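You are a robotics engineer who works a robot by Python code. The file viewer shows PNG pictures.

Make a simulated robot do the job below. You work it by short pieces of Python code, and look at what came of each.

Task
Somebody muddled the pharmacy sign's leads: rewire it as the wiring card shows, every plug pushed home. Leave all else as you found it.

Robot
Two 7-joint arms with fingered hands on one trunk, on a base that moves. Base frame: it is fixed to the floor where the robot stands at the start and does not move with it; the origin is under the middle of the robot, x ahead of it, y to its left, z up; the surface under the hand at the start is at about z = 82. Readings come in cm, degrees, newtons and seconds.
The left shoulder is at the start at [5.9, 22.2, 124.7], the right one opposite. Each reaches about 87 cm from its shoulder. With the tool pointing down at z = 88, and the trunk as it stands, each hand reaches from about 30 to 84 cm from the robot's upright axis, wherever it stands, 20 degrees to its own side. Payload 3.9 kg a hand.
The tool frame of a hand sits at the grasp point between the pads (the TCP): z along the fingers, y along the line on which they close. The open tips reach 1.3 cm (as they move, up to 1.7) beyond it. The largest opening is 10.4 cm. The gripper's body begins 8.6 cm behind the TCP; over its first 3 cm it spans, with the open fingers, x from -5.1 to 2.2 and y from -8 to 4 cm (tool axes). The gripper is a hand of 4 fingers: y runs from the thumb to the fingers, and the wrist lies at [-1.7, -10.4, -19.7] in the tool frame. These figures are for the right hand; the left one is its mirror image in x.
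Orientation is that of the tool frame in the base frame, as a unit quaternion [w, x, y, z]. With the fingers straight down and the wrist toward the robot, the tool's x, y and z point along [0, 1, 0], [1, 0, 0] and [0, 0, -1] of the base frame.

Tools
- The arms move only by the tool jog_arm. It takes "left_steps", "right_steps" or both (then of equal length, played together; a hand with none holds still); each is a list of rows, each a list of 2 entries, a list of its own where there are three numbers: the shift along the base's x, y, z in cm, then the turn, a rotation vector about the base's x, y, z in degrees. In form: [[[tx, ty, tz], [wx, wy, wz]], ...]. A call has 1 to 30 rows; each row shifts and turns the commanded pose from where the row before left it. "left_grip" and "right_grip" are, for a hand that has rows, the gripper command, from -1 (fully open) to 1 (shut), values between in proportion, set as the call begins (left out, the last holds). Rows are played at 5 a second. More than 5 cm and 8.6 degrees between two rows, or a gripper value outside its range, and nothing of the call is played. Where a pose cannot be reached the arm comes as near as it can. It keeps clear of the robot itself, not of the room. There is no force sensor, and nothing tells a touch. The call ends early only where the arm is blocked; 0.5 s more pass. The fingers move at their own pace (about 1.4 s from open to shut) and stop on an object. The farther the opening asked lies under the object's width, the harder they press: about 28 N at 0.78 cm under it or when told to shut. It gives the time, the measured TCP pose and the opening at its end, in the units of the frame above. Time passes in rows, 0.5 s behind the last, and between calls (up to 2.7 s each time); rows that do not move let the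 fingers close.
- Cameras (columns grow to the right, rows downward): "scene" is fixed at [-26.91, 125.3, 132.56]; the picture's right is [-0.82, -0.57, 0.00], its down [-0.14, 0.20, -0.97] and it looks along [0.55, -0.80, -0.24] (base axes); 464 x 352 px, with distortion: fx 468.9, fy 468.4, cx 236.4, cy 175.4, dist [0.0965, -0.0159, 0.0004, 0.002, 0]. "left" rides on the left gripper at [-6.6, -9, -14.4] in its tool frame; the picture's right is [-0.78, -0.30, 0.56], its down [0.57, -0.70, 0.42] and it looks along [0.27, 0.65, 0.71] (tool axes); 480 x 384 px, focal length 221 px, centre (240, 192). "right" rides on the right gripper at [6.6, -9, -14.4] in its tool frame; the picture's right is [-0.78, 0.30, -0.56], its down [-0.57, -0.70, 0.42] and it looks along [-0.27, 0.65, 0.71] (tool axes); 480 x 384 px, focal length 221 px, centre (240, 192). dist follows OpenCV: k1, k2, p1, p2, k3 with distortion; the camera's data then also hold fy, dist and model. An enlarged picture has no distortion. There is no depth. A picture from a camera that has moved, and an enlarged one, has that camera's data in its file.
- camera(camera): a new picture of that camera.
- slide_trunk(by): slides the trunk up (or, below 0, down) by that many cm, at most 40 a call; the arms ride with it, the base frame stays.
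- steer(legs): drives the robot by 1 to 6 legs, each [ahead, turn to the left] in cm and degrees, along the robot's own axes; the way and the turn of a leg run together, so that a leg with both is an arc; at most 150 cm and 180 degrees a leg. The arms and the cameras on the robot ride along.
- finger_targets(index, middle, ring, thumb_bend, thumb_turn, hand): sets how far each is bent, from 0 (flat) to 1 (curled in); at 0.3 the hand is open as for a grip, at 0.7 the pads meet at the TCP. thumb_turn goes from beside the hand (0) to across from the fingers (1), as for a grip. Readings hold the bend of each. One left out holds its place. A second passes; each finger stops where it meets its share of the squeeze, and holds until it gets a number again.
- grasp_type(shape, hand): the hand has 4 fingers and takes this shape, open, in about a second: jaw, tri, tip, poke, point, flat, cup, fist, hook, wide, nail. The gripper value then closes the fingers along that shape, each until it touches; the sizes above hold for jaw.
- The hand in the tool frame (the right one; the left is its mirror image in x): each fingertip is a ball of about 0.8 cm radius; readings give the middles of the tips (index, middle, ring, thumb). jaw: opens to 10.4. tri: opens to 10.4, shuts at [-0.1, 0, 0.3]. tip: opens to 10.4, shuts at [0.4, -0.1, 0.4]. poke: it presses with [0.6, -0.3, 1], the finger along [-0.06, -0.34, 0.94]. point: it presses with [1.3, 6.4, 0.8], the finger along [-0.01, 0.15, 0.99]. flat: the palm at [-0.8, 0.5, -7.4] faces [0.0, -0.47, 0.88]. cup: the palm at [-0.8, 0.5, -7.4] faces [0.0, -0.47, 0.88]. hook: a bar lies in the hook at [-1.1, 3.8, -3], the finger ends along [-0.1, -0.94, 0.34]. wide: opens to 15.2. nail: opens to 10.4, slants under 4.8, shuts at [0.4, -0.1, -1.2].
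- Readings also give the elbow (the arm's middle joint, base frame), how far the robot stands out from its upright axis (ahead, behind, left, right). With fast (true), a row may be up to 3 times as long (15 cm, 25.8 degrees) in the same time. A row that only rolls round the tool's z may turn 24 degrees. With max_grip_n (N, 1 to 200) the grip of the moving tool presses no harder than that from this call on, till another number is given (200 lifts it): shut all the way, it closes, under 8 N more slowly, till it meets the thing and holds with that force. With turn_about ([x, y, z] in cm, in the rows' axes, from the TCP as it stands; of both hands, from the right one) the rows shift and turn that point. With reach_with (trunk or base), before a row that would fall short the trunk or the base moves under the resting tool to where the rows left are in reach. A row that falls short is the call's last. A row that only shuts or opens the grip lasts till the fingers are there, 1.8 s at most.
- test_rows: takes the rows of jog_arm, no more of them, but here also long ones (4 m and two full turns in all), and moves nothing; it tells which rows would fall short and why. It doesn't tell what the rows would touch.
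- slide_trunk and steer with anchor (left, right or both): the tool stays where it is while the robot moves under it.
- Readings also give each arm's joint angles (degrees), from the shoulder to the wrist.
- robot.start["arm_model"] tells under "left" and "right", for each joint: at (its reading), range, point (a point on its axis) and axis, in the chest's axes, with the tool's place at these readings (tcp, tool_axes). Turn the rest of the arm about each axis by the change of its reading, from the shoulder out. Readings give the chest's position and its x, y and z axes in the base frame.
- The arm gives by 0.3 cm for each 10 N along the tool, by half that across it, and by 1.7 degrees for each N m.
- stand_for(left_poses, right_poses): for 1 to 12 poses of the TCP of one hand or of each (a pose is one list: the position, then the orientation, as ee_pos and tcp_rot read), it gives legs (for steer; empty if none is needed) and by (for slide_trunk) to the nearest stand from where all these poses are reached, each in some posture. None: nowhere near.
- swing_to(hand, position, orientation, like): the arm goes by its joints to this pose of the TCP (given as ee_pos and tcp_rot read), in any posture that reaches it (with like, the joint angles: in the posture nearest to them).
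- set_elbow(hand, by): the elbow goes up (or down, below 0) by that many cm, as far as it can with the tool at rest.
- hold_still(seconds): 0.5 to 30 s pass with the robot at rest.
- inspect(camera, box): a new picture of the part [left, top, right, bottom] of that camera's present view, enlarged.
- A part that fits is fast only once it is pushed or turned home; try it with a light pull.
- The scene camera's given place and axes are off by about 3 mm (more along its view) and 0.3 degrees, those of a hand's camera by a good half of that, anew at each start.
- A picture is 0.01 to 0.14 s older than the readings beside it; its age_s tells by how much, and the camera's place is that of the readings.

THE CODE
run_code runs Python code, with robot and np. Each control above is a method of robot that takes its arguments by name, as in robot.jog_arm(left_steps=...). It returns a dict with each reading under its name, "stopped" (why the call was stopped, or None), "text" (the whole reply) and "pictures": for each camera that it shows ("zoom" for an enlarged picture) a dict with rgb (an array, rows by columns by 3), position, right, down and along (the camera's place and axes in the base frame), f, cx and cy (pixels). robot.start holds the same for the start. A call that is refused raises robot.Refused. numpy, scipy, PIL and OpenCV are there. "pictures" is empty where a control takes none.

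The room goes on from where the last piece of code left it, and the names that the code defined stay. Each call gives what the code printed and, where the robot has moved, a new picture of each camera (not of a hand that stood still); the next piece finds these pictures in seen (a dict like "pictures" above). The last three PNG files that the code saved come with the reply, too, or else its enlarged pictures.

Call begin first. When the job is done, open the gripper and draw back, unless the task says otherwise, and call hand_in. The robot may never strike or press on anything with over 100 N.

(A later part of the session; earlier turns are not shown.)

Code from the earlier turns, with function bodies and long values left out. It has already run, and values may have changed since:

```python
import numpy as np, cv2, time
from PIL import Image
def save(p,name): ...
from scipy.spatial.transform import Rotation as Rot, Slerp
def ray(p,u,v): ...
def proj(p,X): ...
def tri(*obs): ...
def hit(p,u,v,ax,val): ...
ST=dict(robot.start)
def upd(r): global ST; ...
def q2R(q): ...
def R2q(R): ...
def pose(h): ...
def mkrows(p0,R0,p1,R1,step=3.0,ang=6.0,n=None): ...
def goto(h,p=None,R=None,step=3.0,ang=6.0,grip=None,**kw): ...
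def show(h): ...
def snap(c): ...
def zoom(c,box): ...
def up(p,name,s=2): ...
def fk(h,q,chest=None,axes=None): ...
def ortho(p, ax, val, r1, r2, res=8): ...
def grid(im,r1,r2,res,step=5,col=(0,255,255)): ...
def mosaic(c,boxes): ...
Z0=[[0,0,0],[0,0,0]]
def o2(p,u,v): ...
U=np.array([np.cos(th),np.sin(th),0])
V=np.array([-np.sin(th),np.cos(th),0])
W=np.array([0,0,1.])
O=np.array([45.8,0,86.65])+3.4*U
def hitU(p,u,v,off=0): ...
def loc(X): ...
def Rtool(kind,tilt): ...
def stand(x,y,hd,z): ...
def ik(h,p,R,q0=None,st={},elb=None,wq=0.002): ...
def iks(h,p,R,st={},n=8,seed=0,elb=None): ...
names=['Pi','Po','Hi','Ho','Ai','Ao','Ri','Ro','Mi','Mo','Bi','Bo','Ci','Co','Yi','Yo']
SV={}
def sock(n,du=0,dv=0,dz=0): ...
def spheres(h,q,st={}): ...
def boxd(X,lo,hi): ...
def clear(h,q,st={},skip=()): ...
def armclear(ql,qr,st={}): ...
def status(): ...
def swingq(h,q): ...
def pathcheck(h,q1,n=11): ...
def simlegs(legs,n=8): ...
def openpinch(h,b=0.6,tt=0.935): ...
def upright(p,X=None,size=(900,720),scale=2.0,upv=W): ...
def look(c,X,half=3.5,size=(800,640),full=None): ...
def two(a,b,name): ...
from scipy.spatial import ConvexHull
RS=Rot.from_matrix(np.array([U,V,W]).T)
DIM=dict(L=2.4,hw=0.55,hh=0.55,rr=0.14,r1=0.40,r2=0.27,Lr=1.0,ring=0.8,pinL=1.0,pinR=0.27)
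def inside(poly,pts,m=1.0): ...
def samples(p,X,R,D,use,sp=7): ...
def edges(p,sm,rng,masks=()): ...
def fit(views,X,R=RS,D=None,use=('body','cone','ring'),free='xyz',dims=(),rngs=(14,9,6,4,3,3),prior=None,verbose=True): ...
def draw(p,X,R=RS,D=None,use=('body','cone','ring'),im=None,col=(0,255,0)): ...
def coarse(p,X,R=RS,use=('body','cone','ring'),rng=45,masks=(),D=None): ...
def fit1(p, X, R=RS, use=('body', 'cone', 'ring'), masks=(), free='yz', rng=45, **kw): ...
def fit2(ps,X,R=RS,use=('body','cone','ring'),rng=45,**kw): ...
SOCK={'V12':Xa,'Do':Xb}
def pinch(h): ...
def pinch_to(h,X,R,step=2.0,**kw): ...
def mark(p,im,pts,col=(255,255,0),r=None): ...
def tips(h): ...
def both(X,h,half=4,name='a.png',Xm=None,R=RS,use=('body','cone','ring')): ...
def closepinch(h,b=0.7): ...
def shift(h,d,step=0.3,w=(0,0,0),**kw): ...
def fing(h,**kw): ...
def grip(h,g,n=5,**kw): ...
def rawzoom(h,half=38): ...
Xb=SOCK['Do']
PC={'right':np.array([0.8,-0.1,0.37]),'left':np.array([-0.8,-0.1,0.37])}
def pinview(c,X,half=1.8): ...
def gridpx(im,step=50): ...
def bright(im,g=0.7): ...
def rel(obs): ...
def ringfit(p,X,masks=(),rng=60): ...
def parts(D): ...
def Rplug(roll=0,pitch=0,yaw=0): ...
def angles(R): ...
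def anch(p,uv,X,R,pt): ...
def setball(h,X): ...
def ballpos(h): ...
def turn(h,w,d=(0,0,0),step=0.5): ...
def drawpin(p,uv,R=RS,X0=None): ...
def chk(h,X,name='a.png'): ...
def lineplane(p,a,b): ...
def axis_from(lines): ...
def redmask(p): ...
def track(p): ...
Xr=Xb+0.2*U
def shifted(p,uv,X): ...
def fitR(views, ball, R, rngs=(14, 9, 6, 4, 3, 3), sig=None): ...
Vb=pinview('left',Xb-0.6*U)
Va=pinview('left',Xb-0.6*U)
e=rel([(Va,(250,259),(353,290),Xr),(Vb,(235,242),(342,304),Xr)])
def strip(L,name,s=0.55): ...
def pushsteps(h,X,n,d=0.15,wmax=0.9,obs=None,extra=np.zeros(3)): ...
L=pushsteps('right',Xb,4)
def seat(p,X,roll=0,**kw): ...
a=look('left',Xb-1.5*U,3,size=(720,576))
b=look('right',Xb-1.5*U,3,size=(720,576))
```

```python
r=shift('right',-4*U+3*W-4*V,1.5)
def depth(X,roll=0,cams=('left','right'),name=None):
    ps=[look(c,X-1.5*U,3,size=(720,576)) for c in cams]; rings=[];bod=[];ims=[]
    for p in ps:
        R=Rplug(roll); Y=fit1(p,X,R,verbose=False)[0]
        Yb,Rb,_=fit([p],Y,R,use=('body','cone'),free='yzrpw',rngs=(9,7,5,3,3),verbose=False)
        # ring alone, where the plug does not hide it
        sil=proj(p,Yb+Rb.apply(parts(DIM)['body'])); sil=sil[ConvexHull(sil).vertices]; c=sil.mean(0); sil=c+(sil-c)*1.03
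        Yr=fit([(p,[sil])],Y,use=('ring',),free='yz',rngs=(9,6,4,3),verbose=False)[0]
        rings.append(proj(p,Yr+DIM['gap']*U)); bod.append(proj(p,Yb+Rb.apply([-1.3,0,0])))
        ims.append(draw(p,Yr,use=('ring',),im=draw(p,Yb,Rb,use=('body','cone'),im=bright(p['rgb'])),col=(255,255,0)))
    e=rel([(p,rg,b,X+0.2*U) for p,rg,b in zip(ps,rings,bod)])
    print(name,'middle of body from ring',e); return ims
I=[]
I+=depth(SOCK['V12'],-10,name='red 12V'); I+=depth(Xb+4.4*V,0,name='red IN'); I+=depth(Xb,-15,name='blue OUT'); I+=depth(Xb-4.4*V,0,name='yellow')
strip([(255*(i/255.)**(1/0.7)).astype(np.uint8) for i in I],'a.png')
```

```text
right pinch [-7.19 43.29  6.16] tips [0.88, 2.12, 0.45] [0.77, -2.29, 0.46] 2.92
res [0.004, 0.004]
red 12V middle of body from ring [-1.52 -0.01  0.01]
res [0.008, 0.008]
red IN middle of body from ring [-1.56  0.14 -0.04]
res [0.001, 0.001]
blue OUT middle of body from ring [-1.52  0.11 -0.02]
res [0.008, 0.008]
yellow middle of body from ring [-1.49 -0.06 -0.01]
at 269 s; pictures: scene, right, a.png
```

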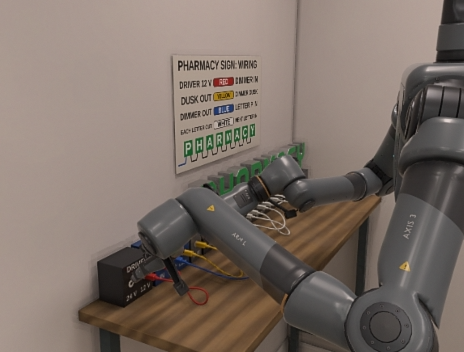

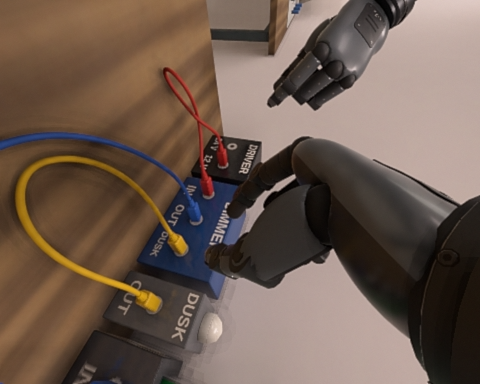

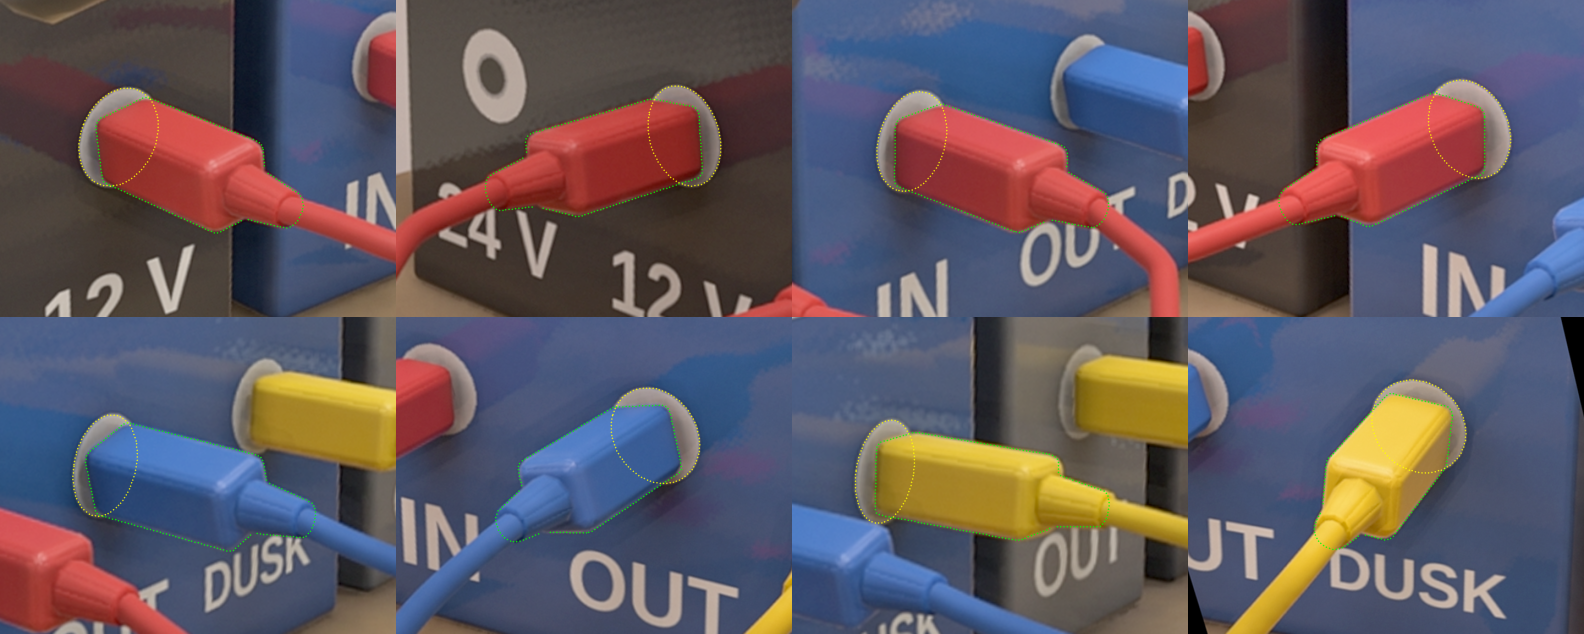

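```python
def Rr(tilt=50,roll=0): return Rot.from_rotvec(-U*np.radians(roll))*Rtool('thumbright',tilt)
def Rl(tilt=55,roll=0): return Rot.from_rotvec(U*np.radians(roll))*Rtool('thumbleft',tilt)
print('check roll: thumb side up',RS.inv().apply(Rr(50,25).apply([-1.7,-10.4,-19.7])),RS.inv().apply(Rr(50,25).apply([6.6,-9,-14.4])))
for i,n in enumerate(names): SV[n]=30.95-9.75*(i//2)-4.0*(i%2)
def ev(h,X,R,st,q0,elbz=-24):
    C=np.array(st['chest']); A=np.array(st['axes']).T; s=1 if h=='left' else -1
    el=C+A@np.array([18,s*30,elbz])
    q,e,pts=ik(h,X-R.apply(PC[h]),R,q0,st,elb=el,wq=0.001)
    Sx,nm=spheres(h,q,st); side=((Sx[:,:3]-O)@V+49.3-Sx[:,3]); i=side.argmin()
    return q,e,pts,(round(side[i],1),nm[i])
qL0=[20,15,-35,100,25,-45,-70]; qR0=[15,15,-30,100,10,-45,-50]
for st in [stand(-8,4,-20,120),stand(-4,6,-20,120),stand(-4,2,-12,120),stand(-2,8,-25,120)]:
    print(st['chest'],np.degrees(np.arctan2(st['axes'][0][1],st['axes'][0][0])).round())
    for h,X,R in [('left',sock('Yi',-1.3),Rl()),('left',sock('Mi',-1.3),Rl()),('left',sock('Mi',-7,20,6),Rl(50)),('right',sock('Yi',-1.3),Rr(50,30)),('right',sock('Ci',-1.3),Rr(50,20)),('right',sock('Mi',-1.3),Rr(50,20)),('right',sock('Ci',-20,-5,14),Rr(50,30))]:
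        q,e,pts,sd=ev(h,X,R,st,qL0 if h=='left' else qR0)
        print('  ',h,loc(X).round(0),q.round(0),round(e,2),'elb',pts[3].round(0),'side',sd)
```

```text
check roll: thumb side up [-14.    -3.52  17.05] [-15.27  -6.38   7.61]
[-8, 4, 120] -20.0
   left [ -1. -37.   0.] [ 54. -11. -57.  41. -20. -41.   8.] 0.02 elb [ 23.   4. 104.] side (np.float64(6.4), 'knuck')
   left [-1. -8.  0.] [  9.  28. -44. 113. -16. -48. -19.] 0.0 elb [17. 31. 94.] side (np.float64(35.6), 'knuck')
   left [-7. 12.  6.] [-21.  98. -25. 142. -29. -31.  41.] 0.13 elb [ 16.  50. 122.] side (np.float64(55.7), 'knuck')
   right [ -1. -37.   0.] [  28.   19.  -11.   88.   45.  -74. -125.] 0.0 elb [  4. -32.  97.] side (np.float64(3.8), 'cam')
   right [ -1. -28.   0.] [  25.   18.  -18.   96.   49.  -71. -112.] 0.0 elb [  3. -31.  96.] side (np.float64(11.1), 'fore')
   right [-1. -8.  0.] [ 28.  15. -45. 103.  31. -62. -82.] 0.0 elb [  5. -29.  96.] side (np.float64(16.8), 'upper')
   right [-20. -33.  14.] [   9.   16.    4.  138.   48. -107. -112.] 0.0 elb [ -4. -30.  93.] side (np.float64(8.6), 'cam')
[-4, 6, 120] -20.0
   left [ -1. -37.   0.] [ 54. -15. -60.  41. -21. -44.  11.] 0.02 elb [ 26.   5. 104.] side (np.float64(6.4), 'knuck')
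   left [-1. -8.  0.] [ 11.  29. -52. 115. -22. -53. -10.] 0.0 elb [21. 33. 94.] side (np.float64(35.6), 'knuck')
   left [-7. 12.  6.] [-24.  98. -27. 142. -46. -29.  55.] 2.05 elb [ 19.  52. 122.] side (np.float64(56.9), 'knuck')
   right [ -1. -37.   0.] [  22.   19.   -6.   95.   46.  -78. -127.] 0.0 elb [  5. -30.  96.] side (np.float64(3.8), 'cam')
   right [ -1. -28.   0.] [  18.   19.  -14.  104.   50.  -74. -114.] 0.0 elb [  4. -29.  95.] side (np.float64(11.1), 'fore')
   right [-1. -8.  0.] [ 21.  20. -45. 112.  30. -63. -82.] 0.0 elb [  5. -28.  95.] side (np.float64(17.0), 'upper')
   right [-20. -33.  14.] [   7.   12.   12.  142.   51. -113. -117.] 0.25 elb [ -1. -26.  92.] side (np.float64(8.3), 'cam')
[-4, 2, 120] -12.0
   left [ -1. -37.   0.] [ 51. -17. -62.  45. -21. -43.   7.] 0.02 elb [ 24.   4. 103.] side (np.float64(6.4), 'knuck')
   left [-1. -8.  0.] [ 12.  28. -54. 115. -18. -49. -16.] 0.0 elb [18. 32. 94.] side (np.float64(35.6), 'knuck')
   left [-7. 12.  6.] [ -2.  98. -46. 142. -40. -26.  48.] 1.09 elb [ 15.  50. 122.] side (np.float64(56.3), 'knuck')
   right [ -1. -37.   0.] [  12.   18.   -0.  106.   41.  -80. -124.] 0.0 elb [  6. -31.  94.] side (np.float64(3.8), 'cam')
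   right [ -1. -28.   0.] [   9.   20.  -10.  113.   45.  -75. -109.] 0.0 elb [  4. -32.  93.] side (np.float64(11.1), 'fore')
   right [-1. -8.  0.] [ 17.  23. -44. 117.  23. -64. -74.] 0.0 elb [  7. -32.  94.] side (np.float64(13.1), 'upper')
   right [-20. -33.  14.] [ -64.   95.   58.  142.  106.  -39. -104.] 2.64 elb [-12. -48. 127.] side (np.float64(-0.8), 'upper')
[-2, 8, 120] -25.0
   left [ -1. -37.   0.] [ 51. -12. -58.  45. -23. -49.  11.] 0.02 elb [ 28.   6. 103.] side (np.float64(6.4), 'knuck')
   left [-1. -8.  0.] [  9.  32. -53. 117. -27. -57.  -5.] 0.0 elb [25. 34. 95.] side (np.float64(35.6), 'knuck')
   left [-7. 12.  6.] [-64. 122.   8. 142. -51. -48.  78.] 2.45 elb [ 31.  46. 130.] side (np.float64(56.4), 'knuck')
   right [ -1. -37.   0.] [  24.   19.   -9.   93.   48.  -78. -129.] 0.0 elb [  6. -29.  96.] side (np.float64(3.8), 'cam')
   right [ -1. -28.   0.] [  20.   19.  -17.  102.   52.  -75. -116.] 0.0 elb [  4. -28.  95.] side (np.float64(11.1), 'fore')
   right [-1. -8.  0.] [ 22.  19. -46. 113.  33. -64. -85.] 0.0 elb [  4. -27.  95.] side (np.float64(18.6), 'upper')
   right [-20. -33.  14.] [   8.   14.   10.  140.   54. -112. -118.] 0.0 elb [ -2. -25.  93.] side (np.float64(8.6), 'cam')
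at 269 s; pictures: none, as the robot has not moved
```

```python
def inrobot(a,l,z):
    C=np.array(ST['chest position']); return C+np.array(ST['chest axes']).T@np.array([a,l,z])
hd=ST['robot x, y, heading'][2]; Rz=Rot.from_euler('z',hd-5.5,degrees=True)
r=shift('right',8*W-2*U,2); r=shift('left',8*W-2*U,2)
r=goto('left',inrobot(54,22,-20),Rz*Rl(50),step=2.5); show('left')
r=goto('right',inrobot(54,-12,-20),Rz*Rr(50,15),step=2.5); show('right'); status()
print(ST['stands out'])
for h in ('left','right'):
    dz=ST[h+'_elbow'][2]-(ST['chest position'][2]-25)
    if dz>1: r=upd(robot.set_elbow(hand=h,by=-dz))
    show(h)
r=upd(robot.slide_trunk(by=8)); print(ST['stands out'])
simlegs([[3,0],[0,68],[-26,0],[0,-85]])
```

```text
right pinch [-9.39 43.31 14.  ] tips [0.88, 2.12, 0.45] [0.77, -2.29, 0.46] 2.92
left pinch [-9.23 66.86 13.91] tips [-0.94, 2.2, 0.33] [-0.83, -2.23, 0.27] 2.96
left [ 30.79  70.02 103.82] axes [[0.613, 0.191, 0.767], [0.293, -0.956, 0.004], [0.734, 0.222, -0.642]] w 2.96 j [-0.6, 45.2, 0.4, 134.2, 64.9, -60.8, -73.8] elb [-18.29, 76.83, 103.57]
right [ 40.92  37.57 104.01] axes [[-0.556, -0.377, -0.741], [-0.278, 0.924, -0.261], [0.783, 0.061, -0.618]] w 2.92 j [27.3, 63.3, -38.6, 137.5, 39.3, -58.2, -39.4] elb [18.27, -5.09, 112.88]
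clear L (16.0, 'rail', 'tips') R (6.2, 'letters', 'tips') arms (21.6, 'knuck', 'knuck')
[55.4, 23.5, 50.8, 53.4]
left [ 30.79  70.01 103.82] axes [[0.613, 0.189, 0.767], [0.291, -0.957, 0.003], [0.734, 0.222, -0.641]] w 2.96 j [1.2, 30.3, 4.0, 133.9, 59.5, -73.0, -79.9] elb [-15.2, 71.81, 99.28]
right [ 40.89  37.54 104.01] axes [[-0.557, -0.376, -0.74], [-0.279, 0.924, -0.26], [0.782, 0.062, -0.62]] w 2.92 j [13.2, 26.6, -21.1, 135.0, 29.4, -81.8, -66.6] elb [11.76, 5.5, 98.86]
[55.4, 23.5, 44.2, 41.1]
[3, 0] -> -11.5 33.8 17.2 (15.3, 'front', 'curl') (9.2, 'front', 'tips') leg 40.8
[0, 68] -> -11.5 33.8 85.2 (10.9, 'pillar', 'upper') (9.6, 'front', 'tips') leg 40.8
[-26, 0] -> -13.6 7.9 85.2 (8.6, 'pillar', 'upper') (17.0, 'table', 'upper') leg 43.3
[0, -85] -> -13.6 7.9 0.2 (11.8, 'letters', 'tips') (12.4, 'letters', 'tips') leg 62.7
at 279 s; pictures: scene, right, left
```

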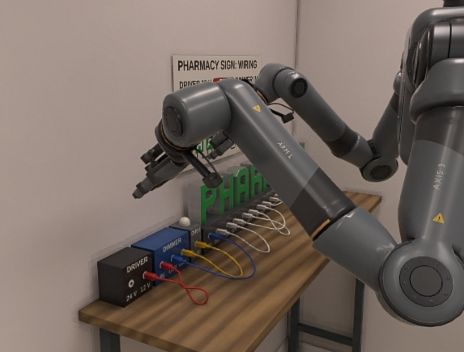

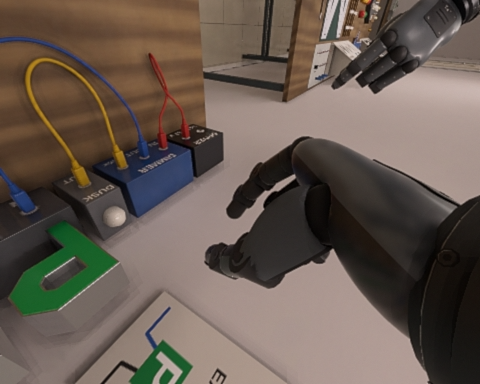

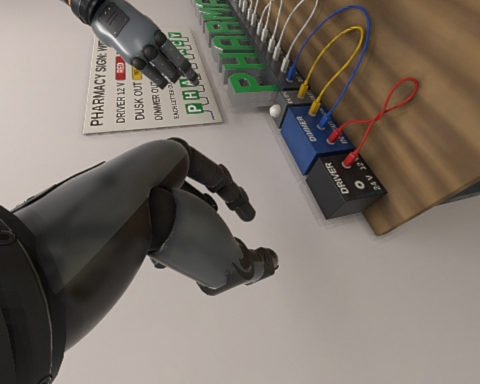

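```python
for leg in [[3,0],[0,68],[-26,0],[0,-85]]:
    r=upd(robot.steer(legs=[leg])); print(r['robot x, y, heading'],r['clock']); status()
    if r.get('stopped'): break
r=upd(robot.slide_trunk(by=-8)); show('left'); show('right'); status()
```

```text
[-11.45, 33.86, 17.2] 280.3
clear L (15.3, 'front', 'curl') R (9.2, 'front', 'tips') arms (21.6, 'knuck', 'knuck')
[-11.62, 33.72, 85.7] 283.9
clear L (10.6, 'pillar', 'upper') R (17.0, 'table', 'upper') arms (21.6, 'knuck', 'knuck')
[-13.39, 8.4, 85.9] 286.2
clear L (12.0, 'pillar', 'upper') R (17.0, 'table', 'upper') arms (21.6, 'knuck', 'knuck')
[-13.41, 8.89, 3.7] 290.1
clear L (12.4, 'letters', 'tips') R (13.4, 'letters', 'tips') arms (21.6, 'knuck', 'knuck')
left [ 39.39  33.9  103.98] axes [[0.641, 0.041, 0.767], [0.061, -0.998, 0.002], [0.765, 0.045, -0.642]] w 2.96 j [1.4, 30.4, 3.9, 133.8, 59.3, -73.0, -79.7] elb [-5.26, 46.33, 99.18]
right [ 41.3   -0.02 103.97] axes [[-0.629, -0.234, -0.741], [-0.053, 0.964, -0.26], [0.775, -0.124, -0.619]] w 2.92 j [13.1, 26.7, -21.4, 135.1, 29.1, -81.7, -66.4] elb [5.1, -23.94, 99.05]
clear L (7.8, 'letters', 'tips') R (9.1, 'letters', 'tips') arms (21.6, 'knuck', 'knuck')
at 292 s; pictures: scene, right, left
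```

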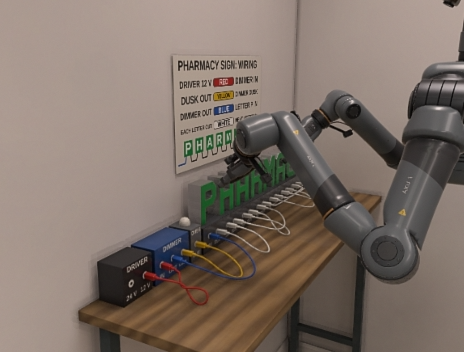

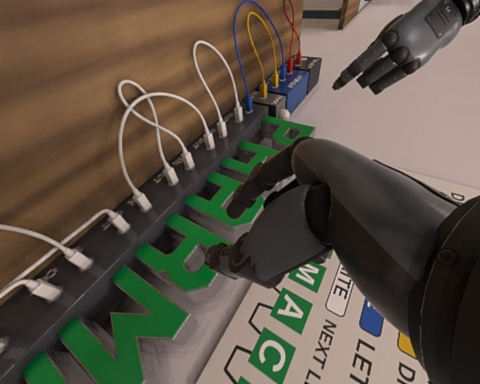

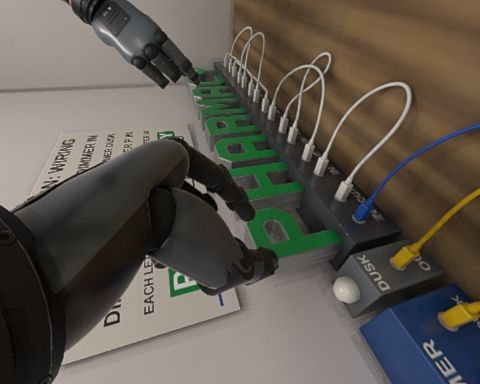

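```python
RLw=Rl(52,-8); RRw=Rr(52,22)
r=pinch_to('left',sock('Ri',-8,19,7),Rl(50)); 
r=pinch_to('right',sock('Ri',-8,-10,7),Rr(50,10)); status(); show('left'); show('right')
def measure(n,roll=0,cams=('left','right')):
    X=SOCK.get(n,sock(n,0.15,0,-0.2)); ps=[look(c,X-1.5*U,3,size=(720,576)) for c in cams]; obs=[];ims=[]
    for p in ps:
        Y=fit1(p,X,Rplug(roll),verbose=False,rng=60)[0]; obs.append((p,*proj(p,Y))); ims.append(draw(p,Y,Rplug(roll)))
    Y,res=tri(*obs); print(n,loc(Y),res); SOCK[n]=Y; return ims
I=[]
for n in ('Ho','Ai','Ao','Ri'): I+=measure(n)
strip(I,'a.png')
up(seen['left'] if False else snap('left'),'b.png'); up(snap('right'),'c.png')
```

```text
clear L (7.5, 'rail', 'tips') R (7.5, 'rail', 'tips') arms (16.8, 'knuck', 'knuck')
left [39.42 20.29 94.58] axes [[0.642, 0.062, 0.764], [0.094, -0.996, 0.002], [0.761, 0.071, -0.645]] w 2.96 j [-2.0, 17.5, -23.9, 128.1, 26.8, -59.6, -72.9] elb [-6.63, 38.92, 96.06]
right [42.12 -8.42 94.48] axes [[-0.623, -0.193, -0.758], [-0.091, 0.98, -0.175], [0.777, -0.04, -0.628]] w 2.92 j [-3.3, 31.1, -9.1, 128.6, 45.8, -64.0, -86.3] elb [-2.68, -27.68, 98.88]
Ho [ 0.2  17.42 -0.19] [0.04 0.04]
Ai [ 0.22 11.58 -0.18] [0.06 0.06]
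Ao [ 0.23  7.56 -0.17] [0.08 0.08]
Ri [ 0.24  1.75 -0.15] [0.1 0.1]
at 296 s; pictures: scene, right, left, a.png, b.png, c.png
```

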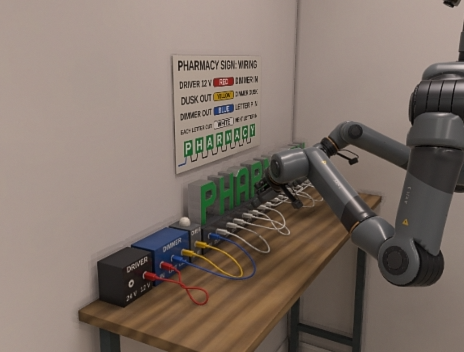

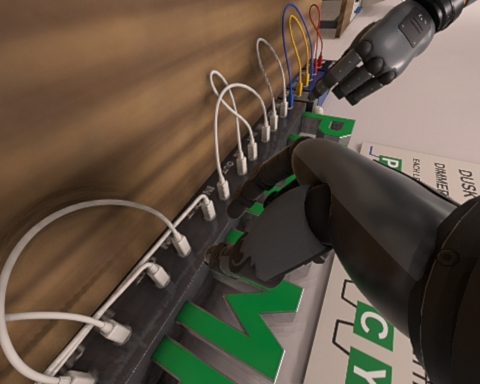

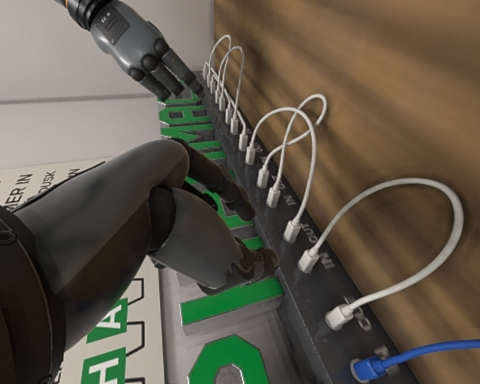

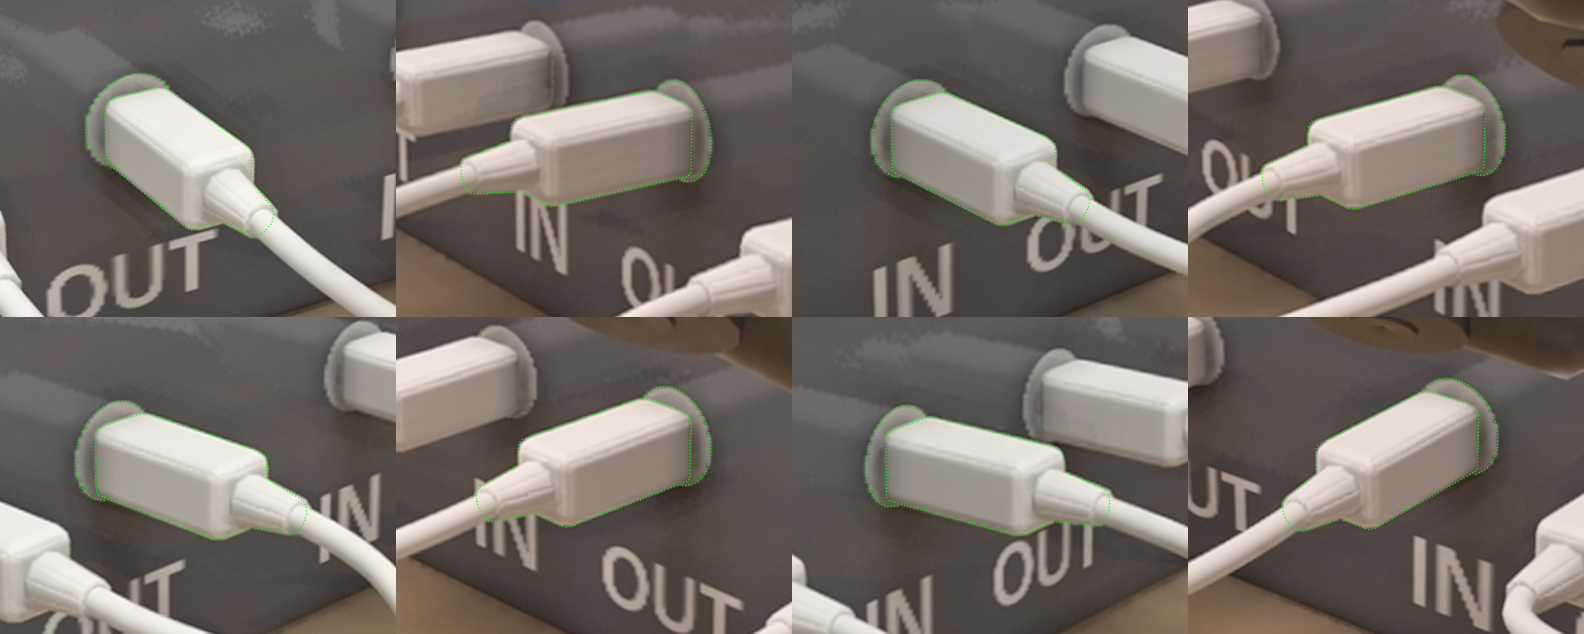

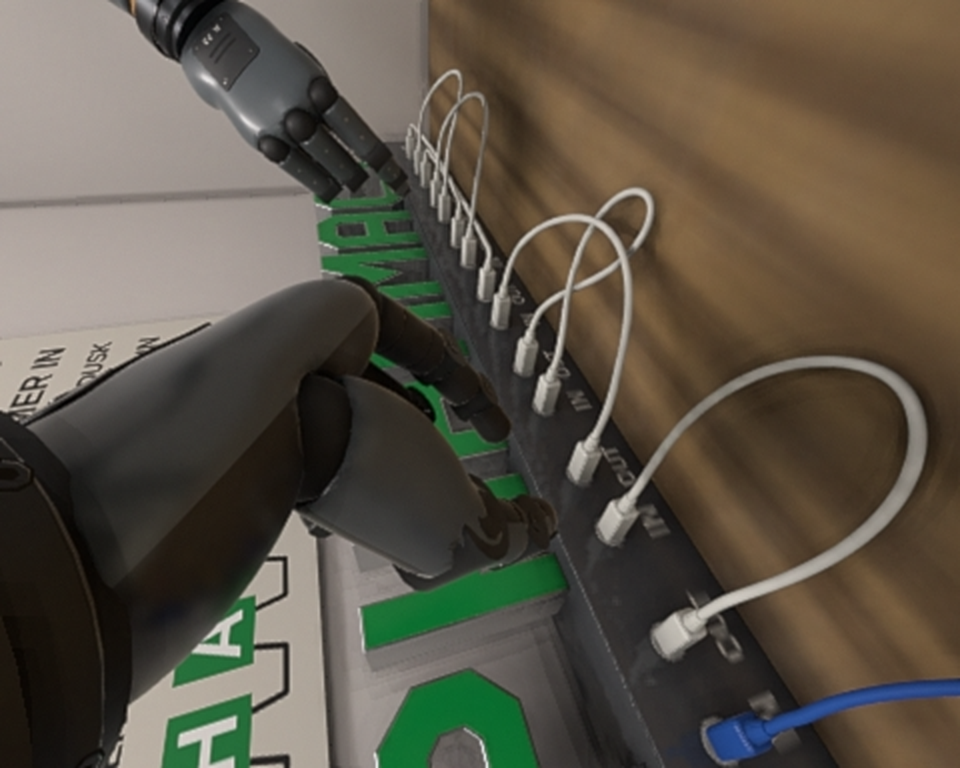

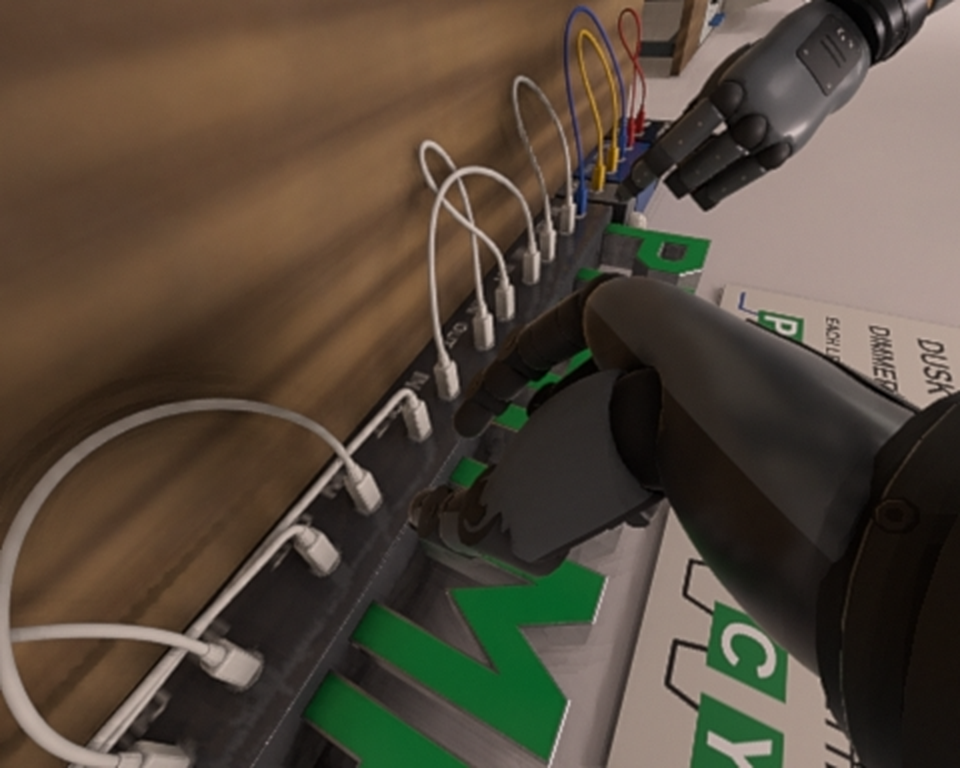

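```python
PC={'right':np.array([0.8,-0.6,0.37]),'left':np.array([-0.8,-0.6,0.37])}
def upvec(R):
    y=R.apply([0,1,0]); u=np.cross(U,y); return u*np.sign(u[2])
def hover(h,n,Rw):
    X=SOCK[n]; uvec=upvec(Rw)
    fing(h,index=0.655,thumb_bend=0.585,thumb_turn=0.93)
    pinch_to(h,X-5*U+5*uvec,Rw,step=2)
    pinch_to(h,X-1.9*U+2.7*uvec,Rw,step=1); status()
    p=look(h,X-1.4*U+0.4*W,3.5,size=(720,576)); Y=fit1(p,X)[0]
    o='left' if h=='right' else 'right'; q=look(o,X-1.4*U+0.4*W,3.5,size=(720,576))
    two(mark(p,draw(p,Y,im=bright(p['rgb'],0.85)),tips(h),r=0.8),mark(q,draw(q,X,im=bright(q['rgb'],0.85)),tips(h),r=0.8),'a.png')
    d=Y-1.45*U-pinch(h); print('to go',RS.inv().apply(d)); return d
def descend(h,n,d):
    X=SOCK[n]; uvec=upvec(pose(h)[1]); dn=(d@uvec)*uvec
    shift(h,d-0.7*dn,0.4); shift(h,0.7*dn,0.4)
    p=look(h,X-1.8*U,3,size=(720,576)); o='left' if h=='right' else 'right'; q=look(o,X-1.8*U,3,size=(720,576))
    two(mark(p,bright(p['rgb'],0.85),tips(h),r=0.8),mark(q,bright(q['rgb'],0.85),tips(h),r=0.8),'a.png')
r=pinch_to('right',sock('Ri',-8,-17,7),Rr(50,10))
d=hover('left','Ri',RLw)
```

```text
{'index': 0.655, 'thumb_bend': 0.585, 'thumb_turn': 0.93} [0.66, 0.95, 0.97, 0.6, 0.94] [-0.87, 1.39, 0.39] [-1.04, -2.48, 0.28] 2.44 pinch [-8.1  21.3   6.98]
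clear L (0.7, 'rail', 'tips') R (7.3, 'rail', 'tips') arms (7.0, 'knuck', 'knuck')
fit loc [ 0.24  1.84 -0.1 ] rot [0. 0. 0.] n 134 med 0.5 {}
to go [ 0.56 -0.23 -2.64]
at 302 s; pictures: scene, right, left, a.png
```

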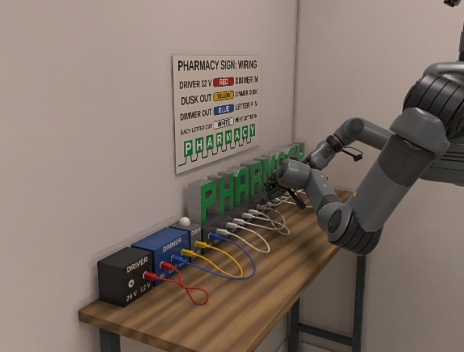

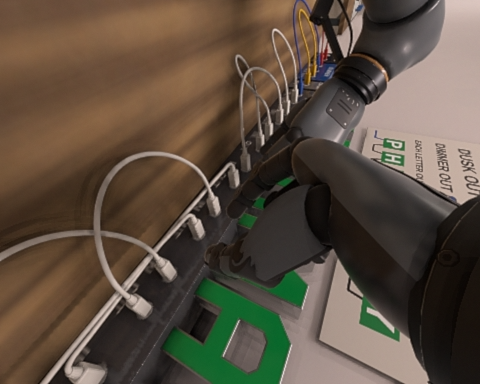

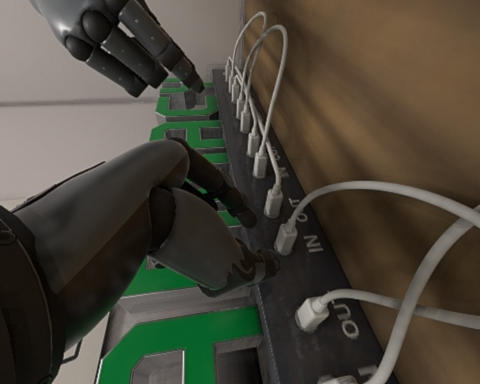

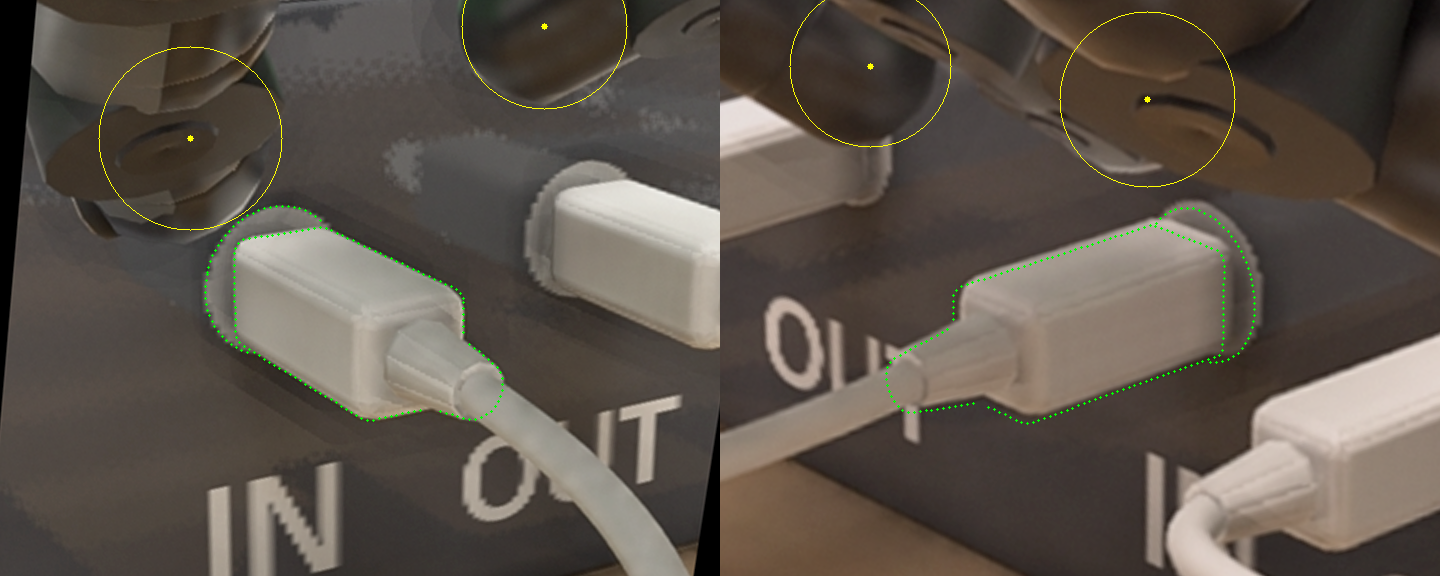

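```python
descend('left','Ri',d+0.1*W)
```

```text
left pinch [-1.15  2.12  1.84] tips [-0.87, 1.39, 0.39] [-1.04, -2.48, 0.28] 2.44
left pinch [-1.37  1.93  0.09] tips [-0.87, 1.39, 0.39] [-1.04, -2.48, 0.28] 2.44
at 304 s; pictures: scene, left, a.png
```

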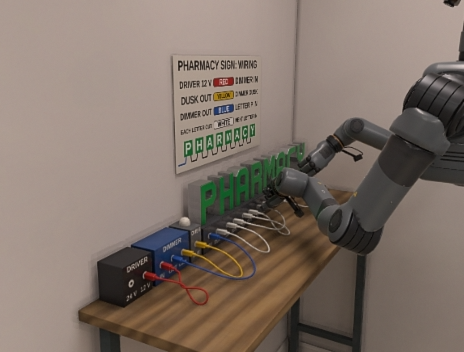

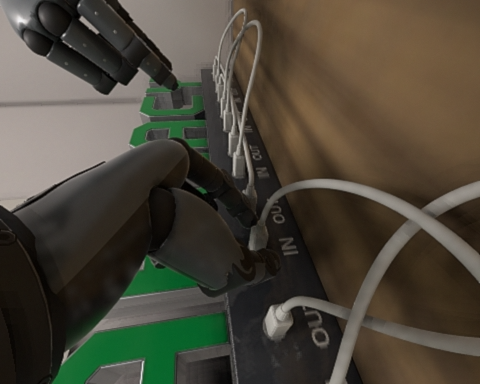

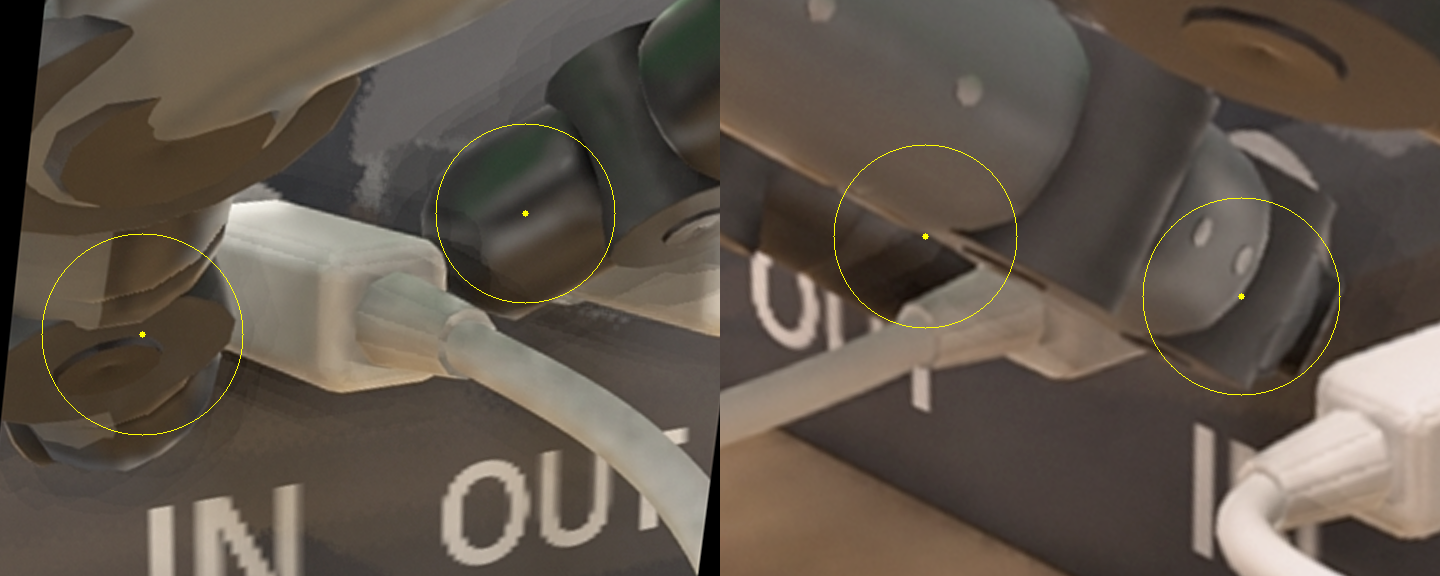

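```python
def ymid(h): t=ST[h+'_fingertips']; return (t[0][1]+t[3][1])/2
def thumbdir(h): return -pose(h)[1].apply([0,1,0])
def squeeze(h,F=20):
    upd(robot.jog_arm(**{h+'_steps':[Z0]},max_grip_n=F))
    fing(h,index=0.72,thumb_bend=0.645)
    y0=ymid(h)
    fing(h,index=0.85)
    fing(h,thumb_bend=0.9)
    return y0
y0=squeeze('left'); print(y0,ymid('left'))
r=shift('left',0.5*thumbdir('left'),0.12); print(ymid('left'),r['left_bend'])
_=chk('left',SOCK['Ri'])
```

```text
{'index': 0.72, 'thumb_bend': 0.645} [0.72, 0.95, 0.97, 0.64, 0.95] [-0.74, 0.52, 0.18] [-0.92, -1.89, 0.43] 0.9 pinch [-1.29  1.84 -0.02]
{'index': 0.85} [0.71, 0.95, 0.97, 0.64, 0.95] [-0.74, 0.52, 0.18] [-0.77, -1.92, 0.43] 0.91 pinch [-1.32  1.89  0.05]
{'thumb_bend': 0.9} [0.71, 0.95, 0.97, 0.68, 0.96] [-0.76, 0.78, 0.33] [-0.86, -1.45, 0.34] 0.85 pinch [-1.33  1.96 -0.07]
-0.6849999999999999 -0.33499999999999996
left pinch [-1.45  2.29  0.06] tips [-0.75, 0.94, 0.26] [-0.76, -1.55, 0.3] 0.83
-0.30500000000000005 [0.7, 0.95, 0.97, 0.68, 0.97]
at 309 s; pictures: scene, left, a.png
```

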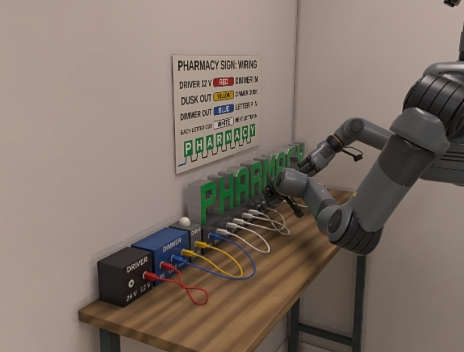

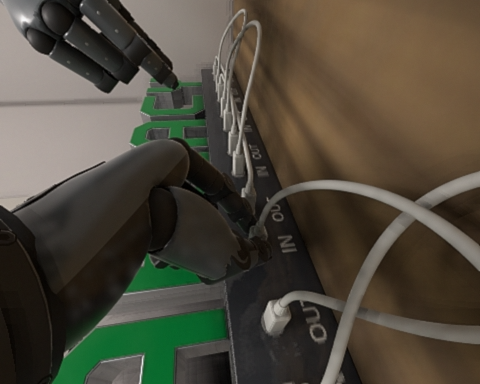

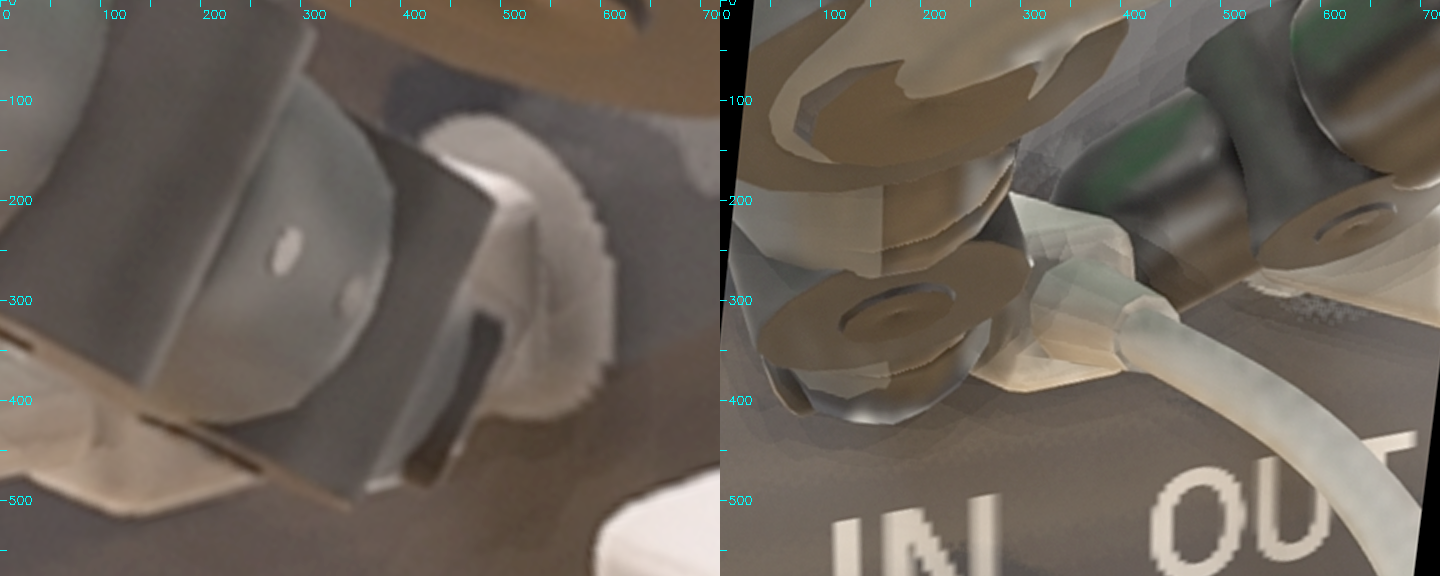

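```python
r=shift('left',-0.15*thumbdir('left'),0.15)
def pull(h,n,tot=1.6):
    for i in range(int(round(tot/0.4))):
        r=shift(h,-0.4*U,0.13)
        if r[h+'_width']<0.6: print('slipping'); break
    return chk(h,SOCK[n])
_=pull('left','Ri')
```

```text
left pinch [-1.44  2.27  0.05] tips [-0.75, 0.94, 0.26] [-0.76, -1.55, 0.3] 0.83
left pinch [-1.41  2.32 -0.04] tips [-0.75, 0.94, 0.26] [-0.59, -1.45, 0.4] 0.83
left pinch [-1.55  2.29 -0.2 ] tips [-0.75, 0.94, 0.26] [-0.5, -1.42, 0.31] 0.84
left pinch [-1.91  2.2  -0.12] tips [-0.75, 0.94, 0.26] [-0.38, -1.37, 0.4] 0.84
left pinch [-2.91  2.23  0.1 ] tips [-0.7, 0.42, 0.17] [-0.79, -0.99, 0.34] 0.01
slipping
at 315 s; pictures: scene, left, a.png
```

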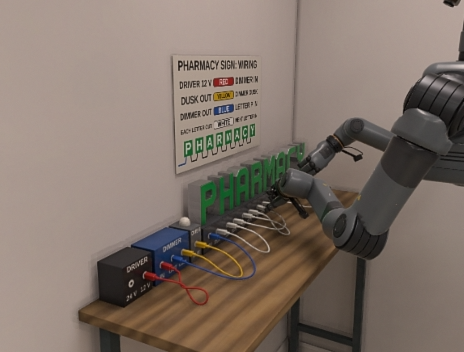

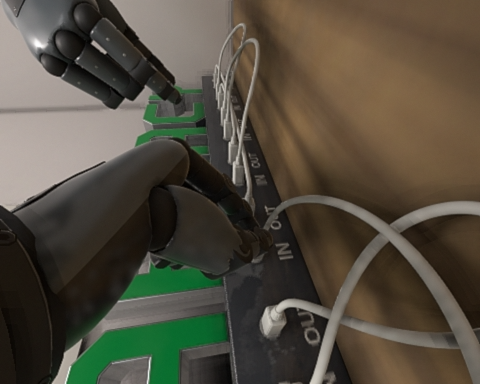

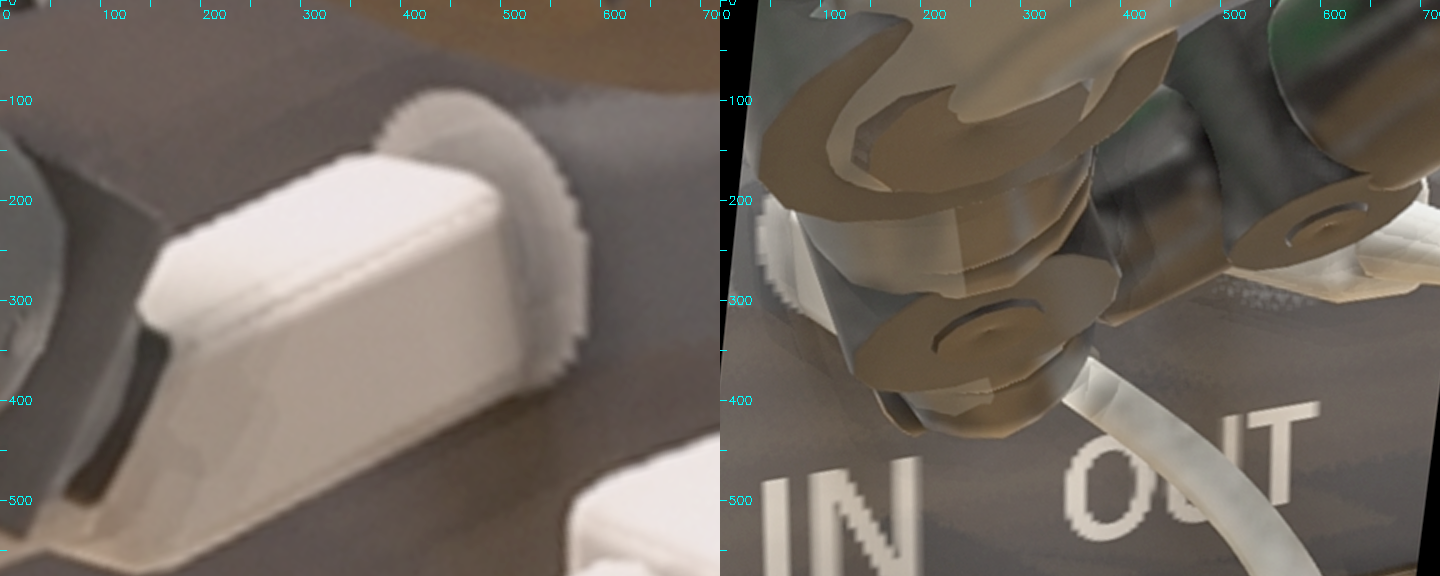

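```python
fing('left',index=0.655,thumb_bend=0.585)
r=shift('left',2.6*upvec(RLw)+1.0*U-0.3*V,0.6)
X=SOCK['Ri']; p=look('left',X-1.4*U+0.4*W,3.5,size=(720,576))
Y,Rp,_=fit1(p,X,Rplug(-8,-5,0),free='yzrpw'); print(angles(Rp))
q=look('right',X-1.4*U+0.4*W,3.5,size=(720,576)); Y2,Rp2,_=fit1(q,X,Rplug(-8,-5,0),free='yzrpw'); print(angles(Rp2))
two(mark(p,draw(p,Y,Rp,im=bright(p['rgb'],0.85)),tips('left'),r=0.8),mark(q,draw(q,Y2,Rp2,im=bright(q['rgb'],0.85)),tips('left'),r=0.8),'a.png')
```

```text
{'index': 0.655, 'thumb_bend': 0.585} [0.65, 0.95, 0.97, 0.6, 0.94] [-0.87, 1.53, 0.41] [-0.87, -2.59, 0.23] 2.59 pinch [-2.89  2.15 -0.04]
left pinch [-1.97  2.36  2.65] tips [-0.87, 1.53, 0.41] [-1.04, -2.68, 0.41] 2.59
fit loc [ 0.24  2.05 -0.26] rot [-9.1 -5.5  0.9] n 131 med 0.48 {}
{'yaw': np.float64(1.3), 'pitch_down': np.float64(-5.4)}
fit loc [ 0.24  1.71 -0.19] rot [-8.7 -5.1 -1. ] n 147 med 0.49 {}
{'yaw': np.float64(-0.7), 'pitch_down': np.float64(-5.1)}
at 317 s; pictures: scene, left, a.png
```

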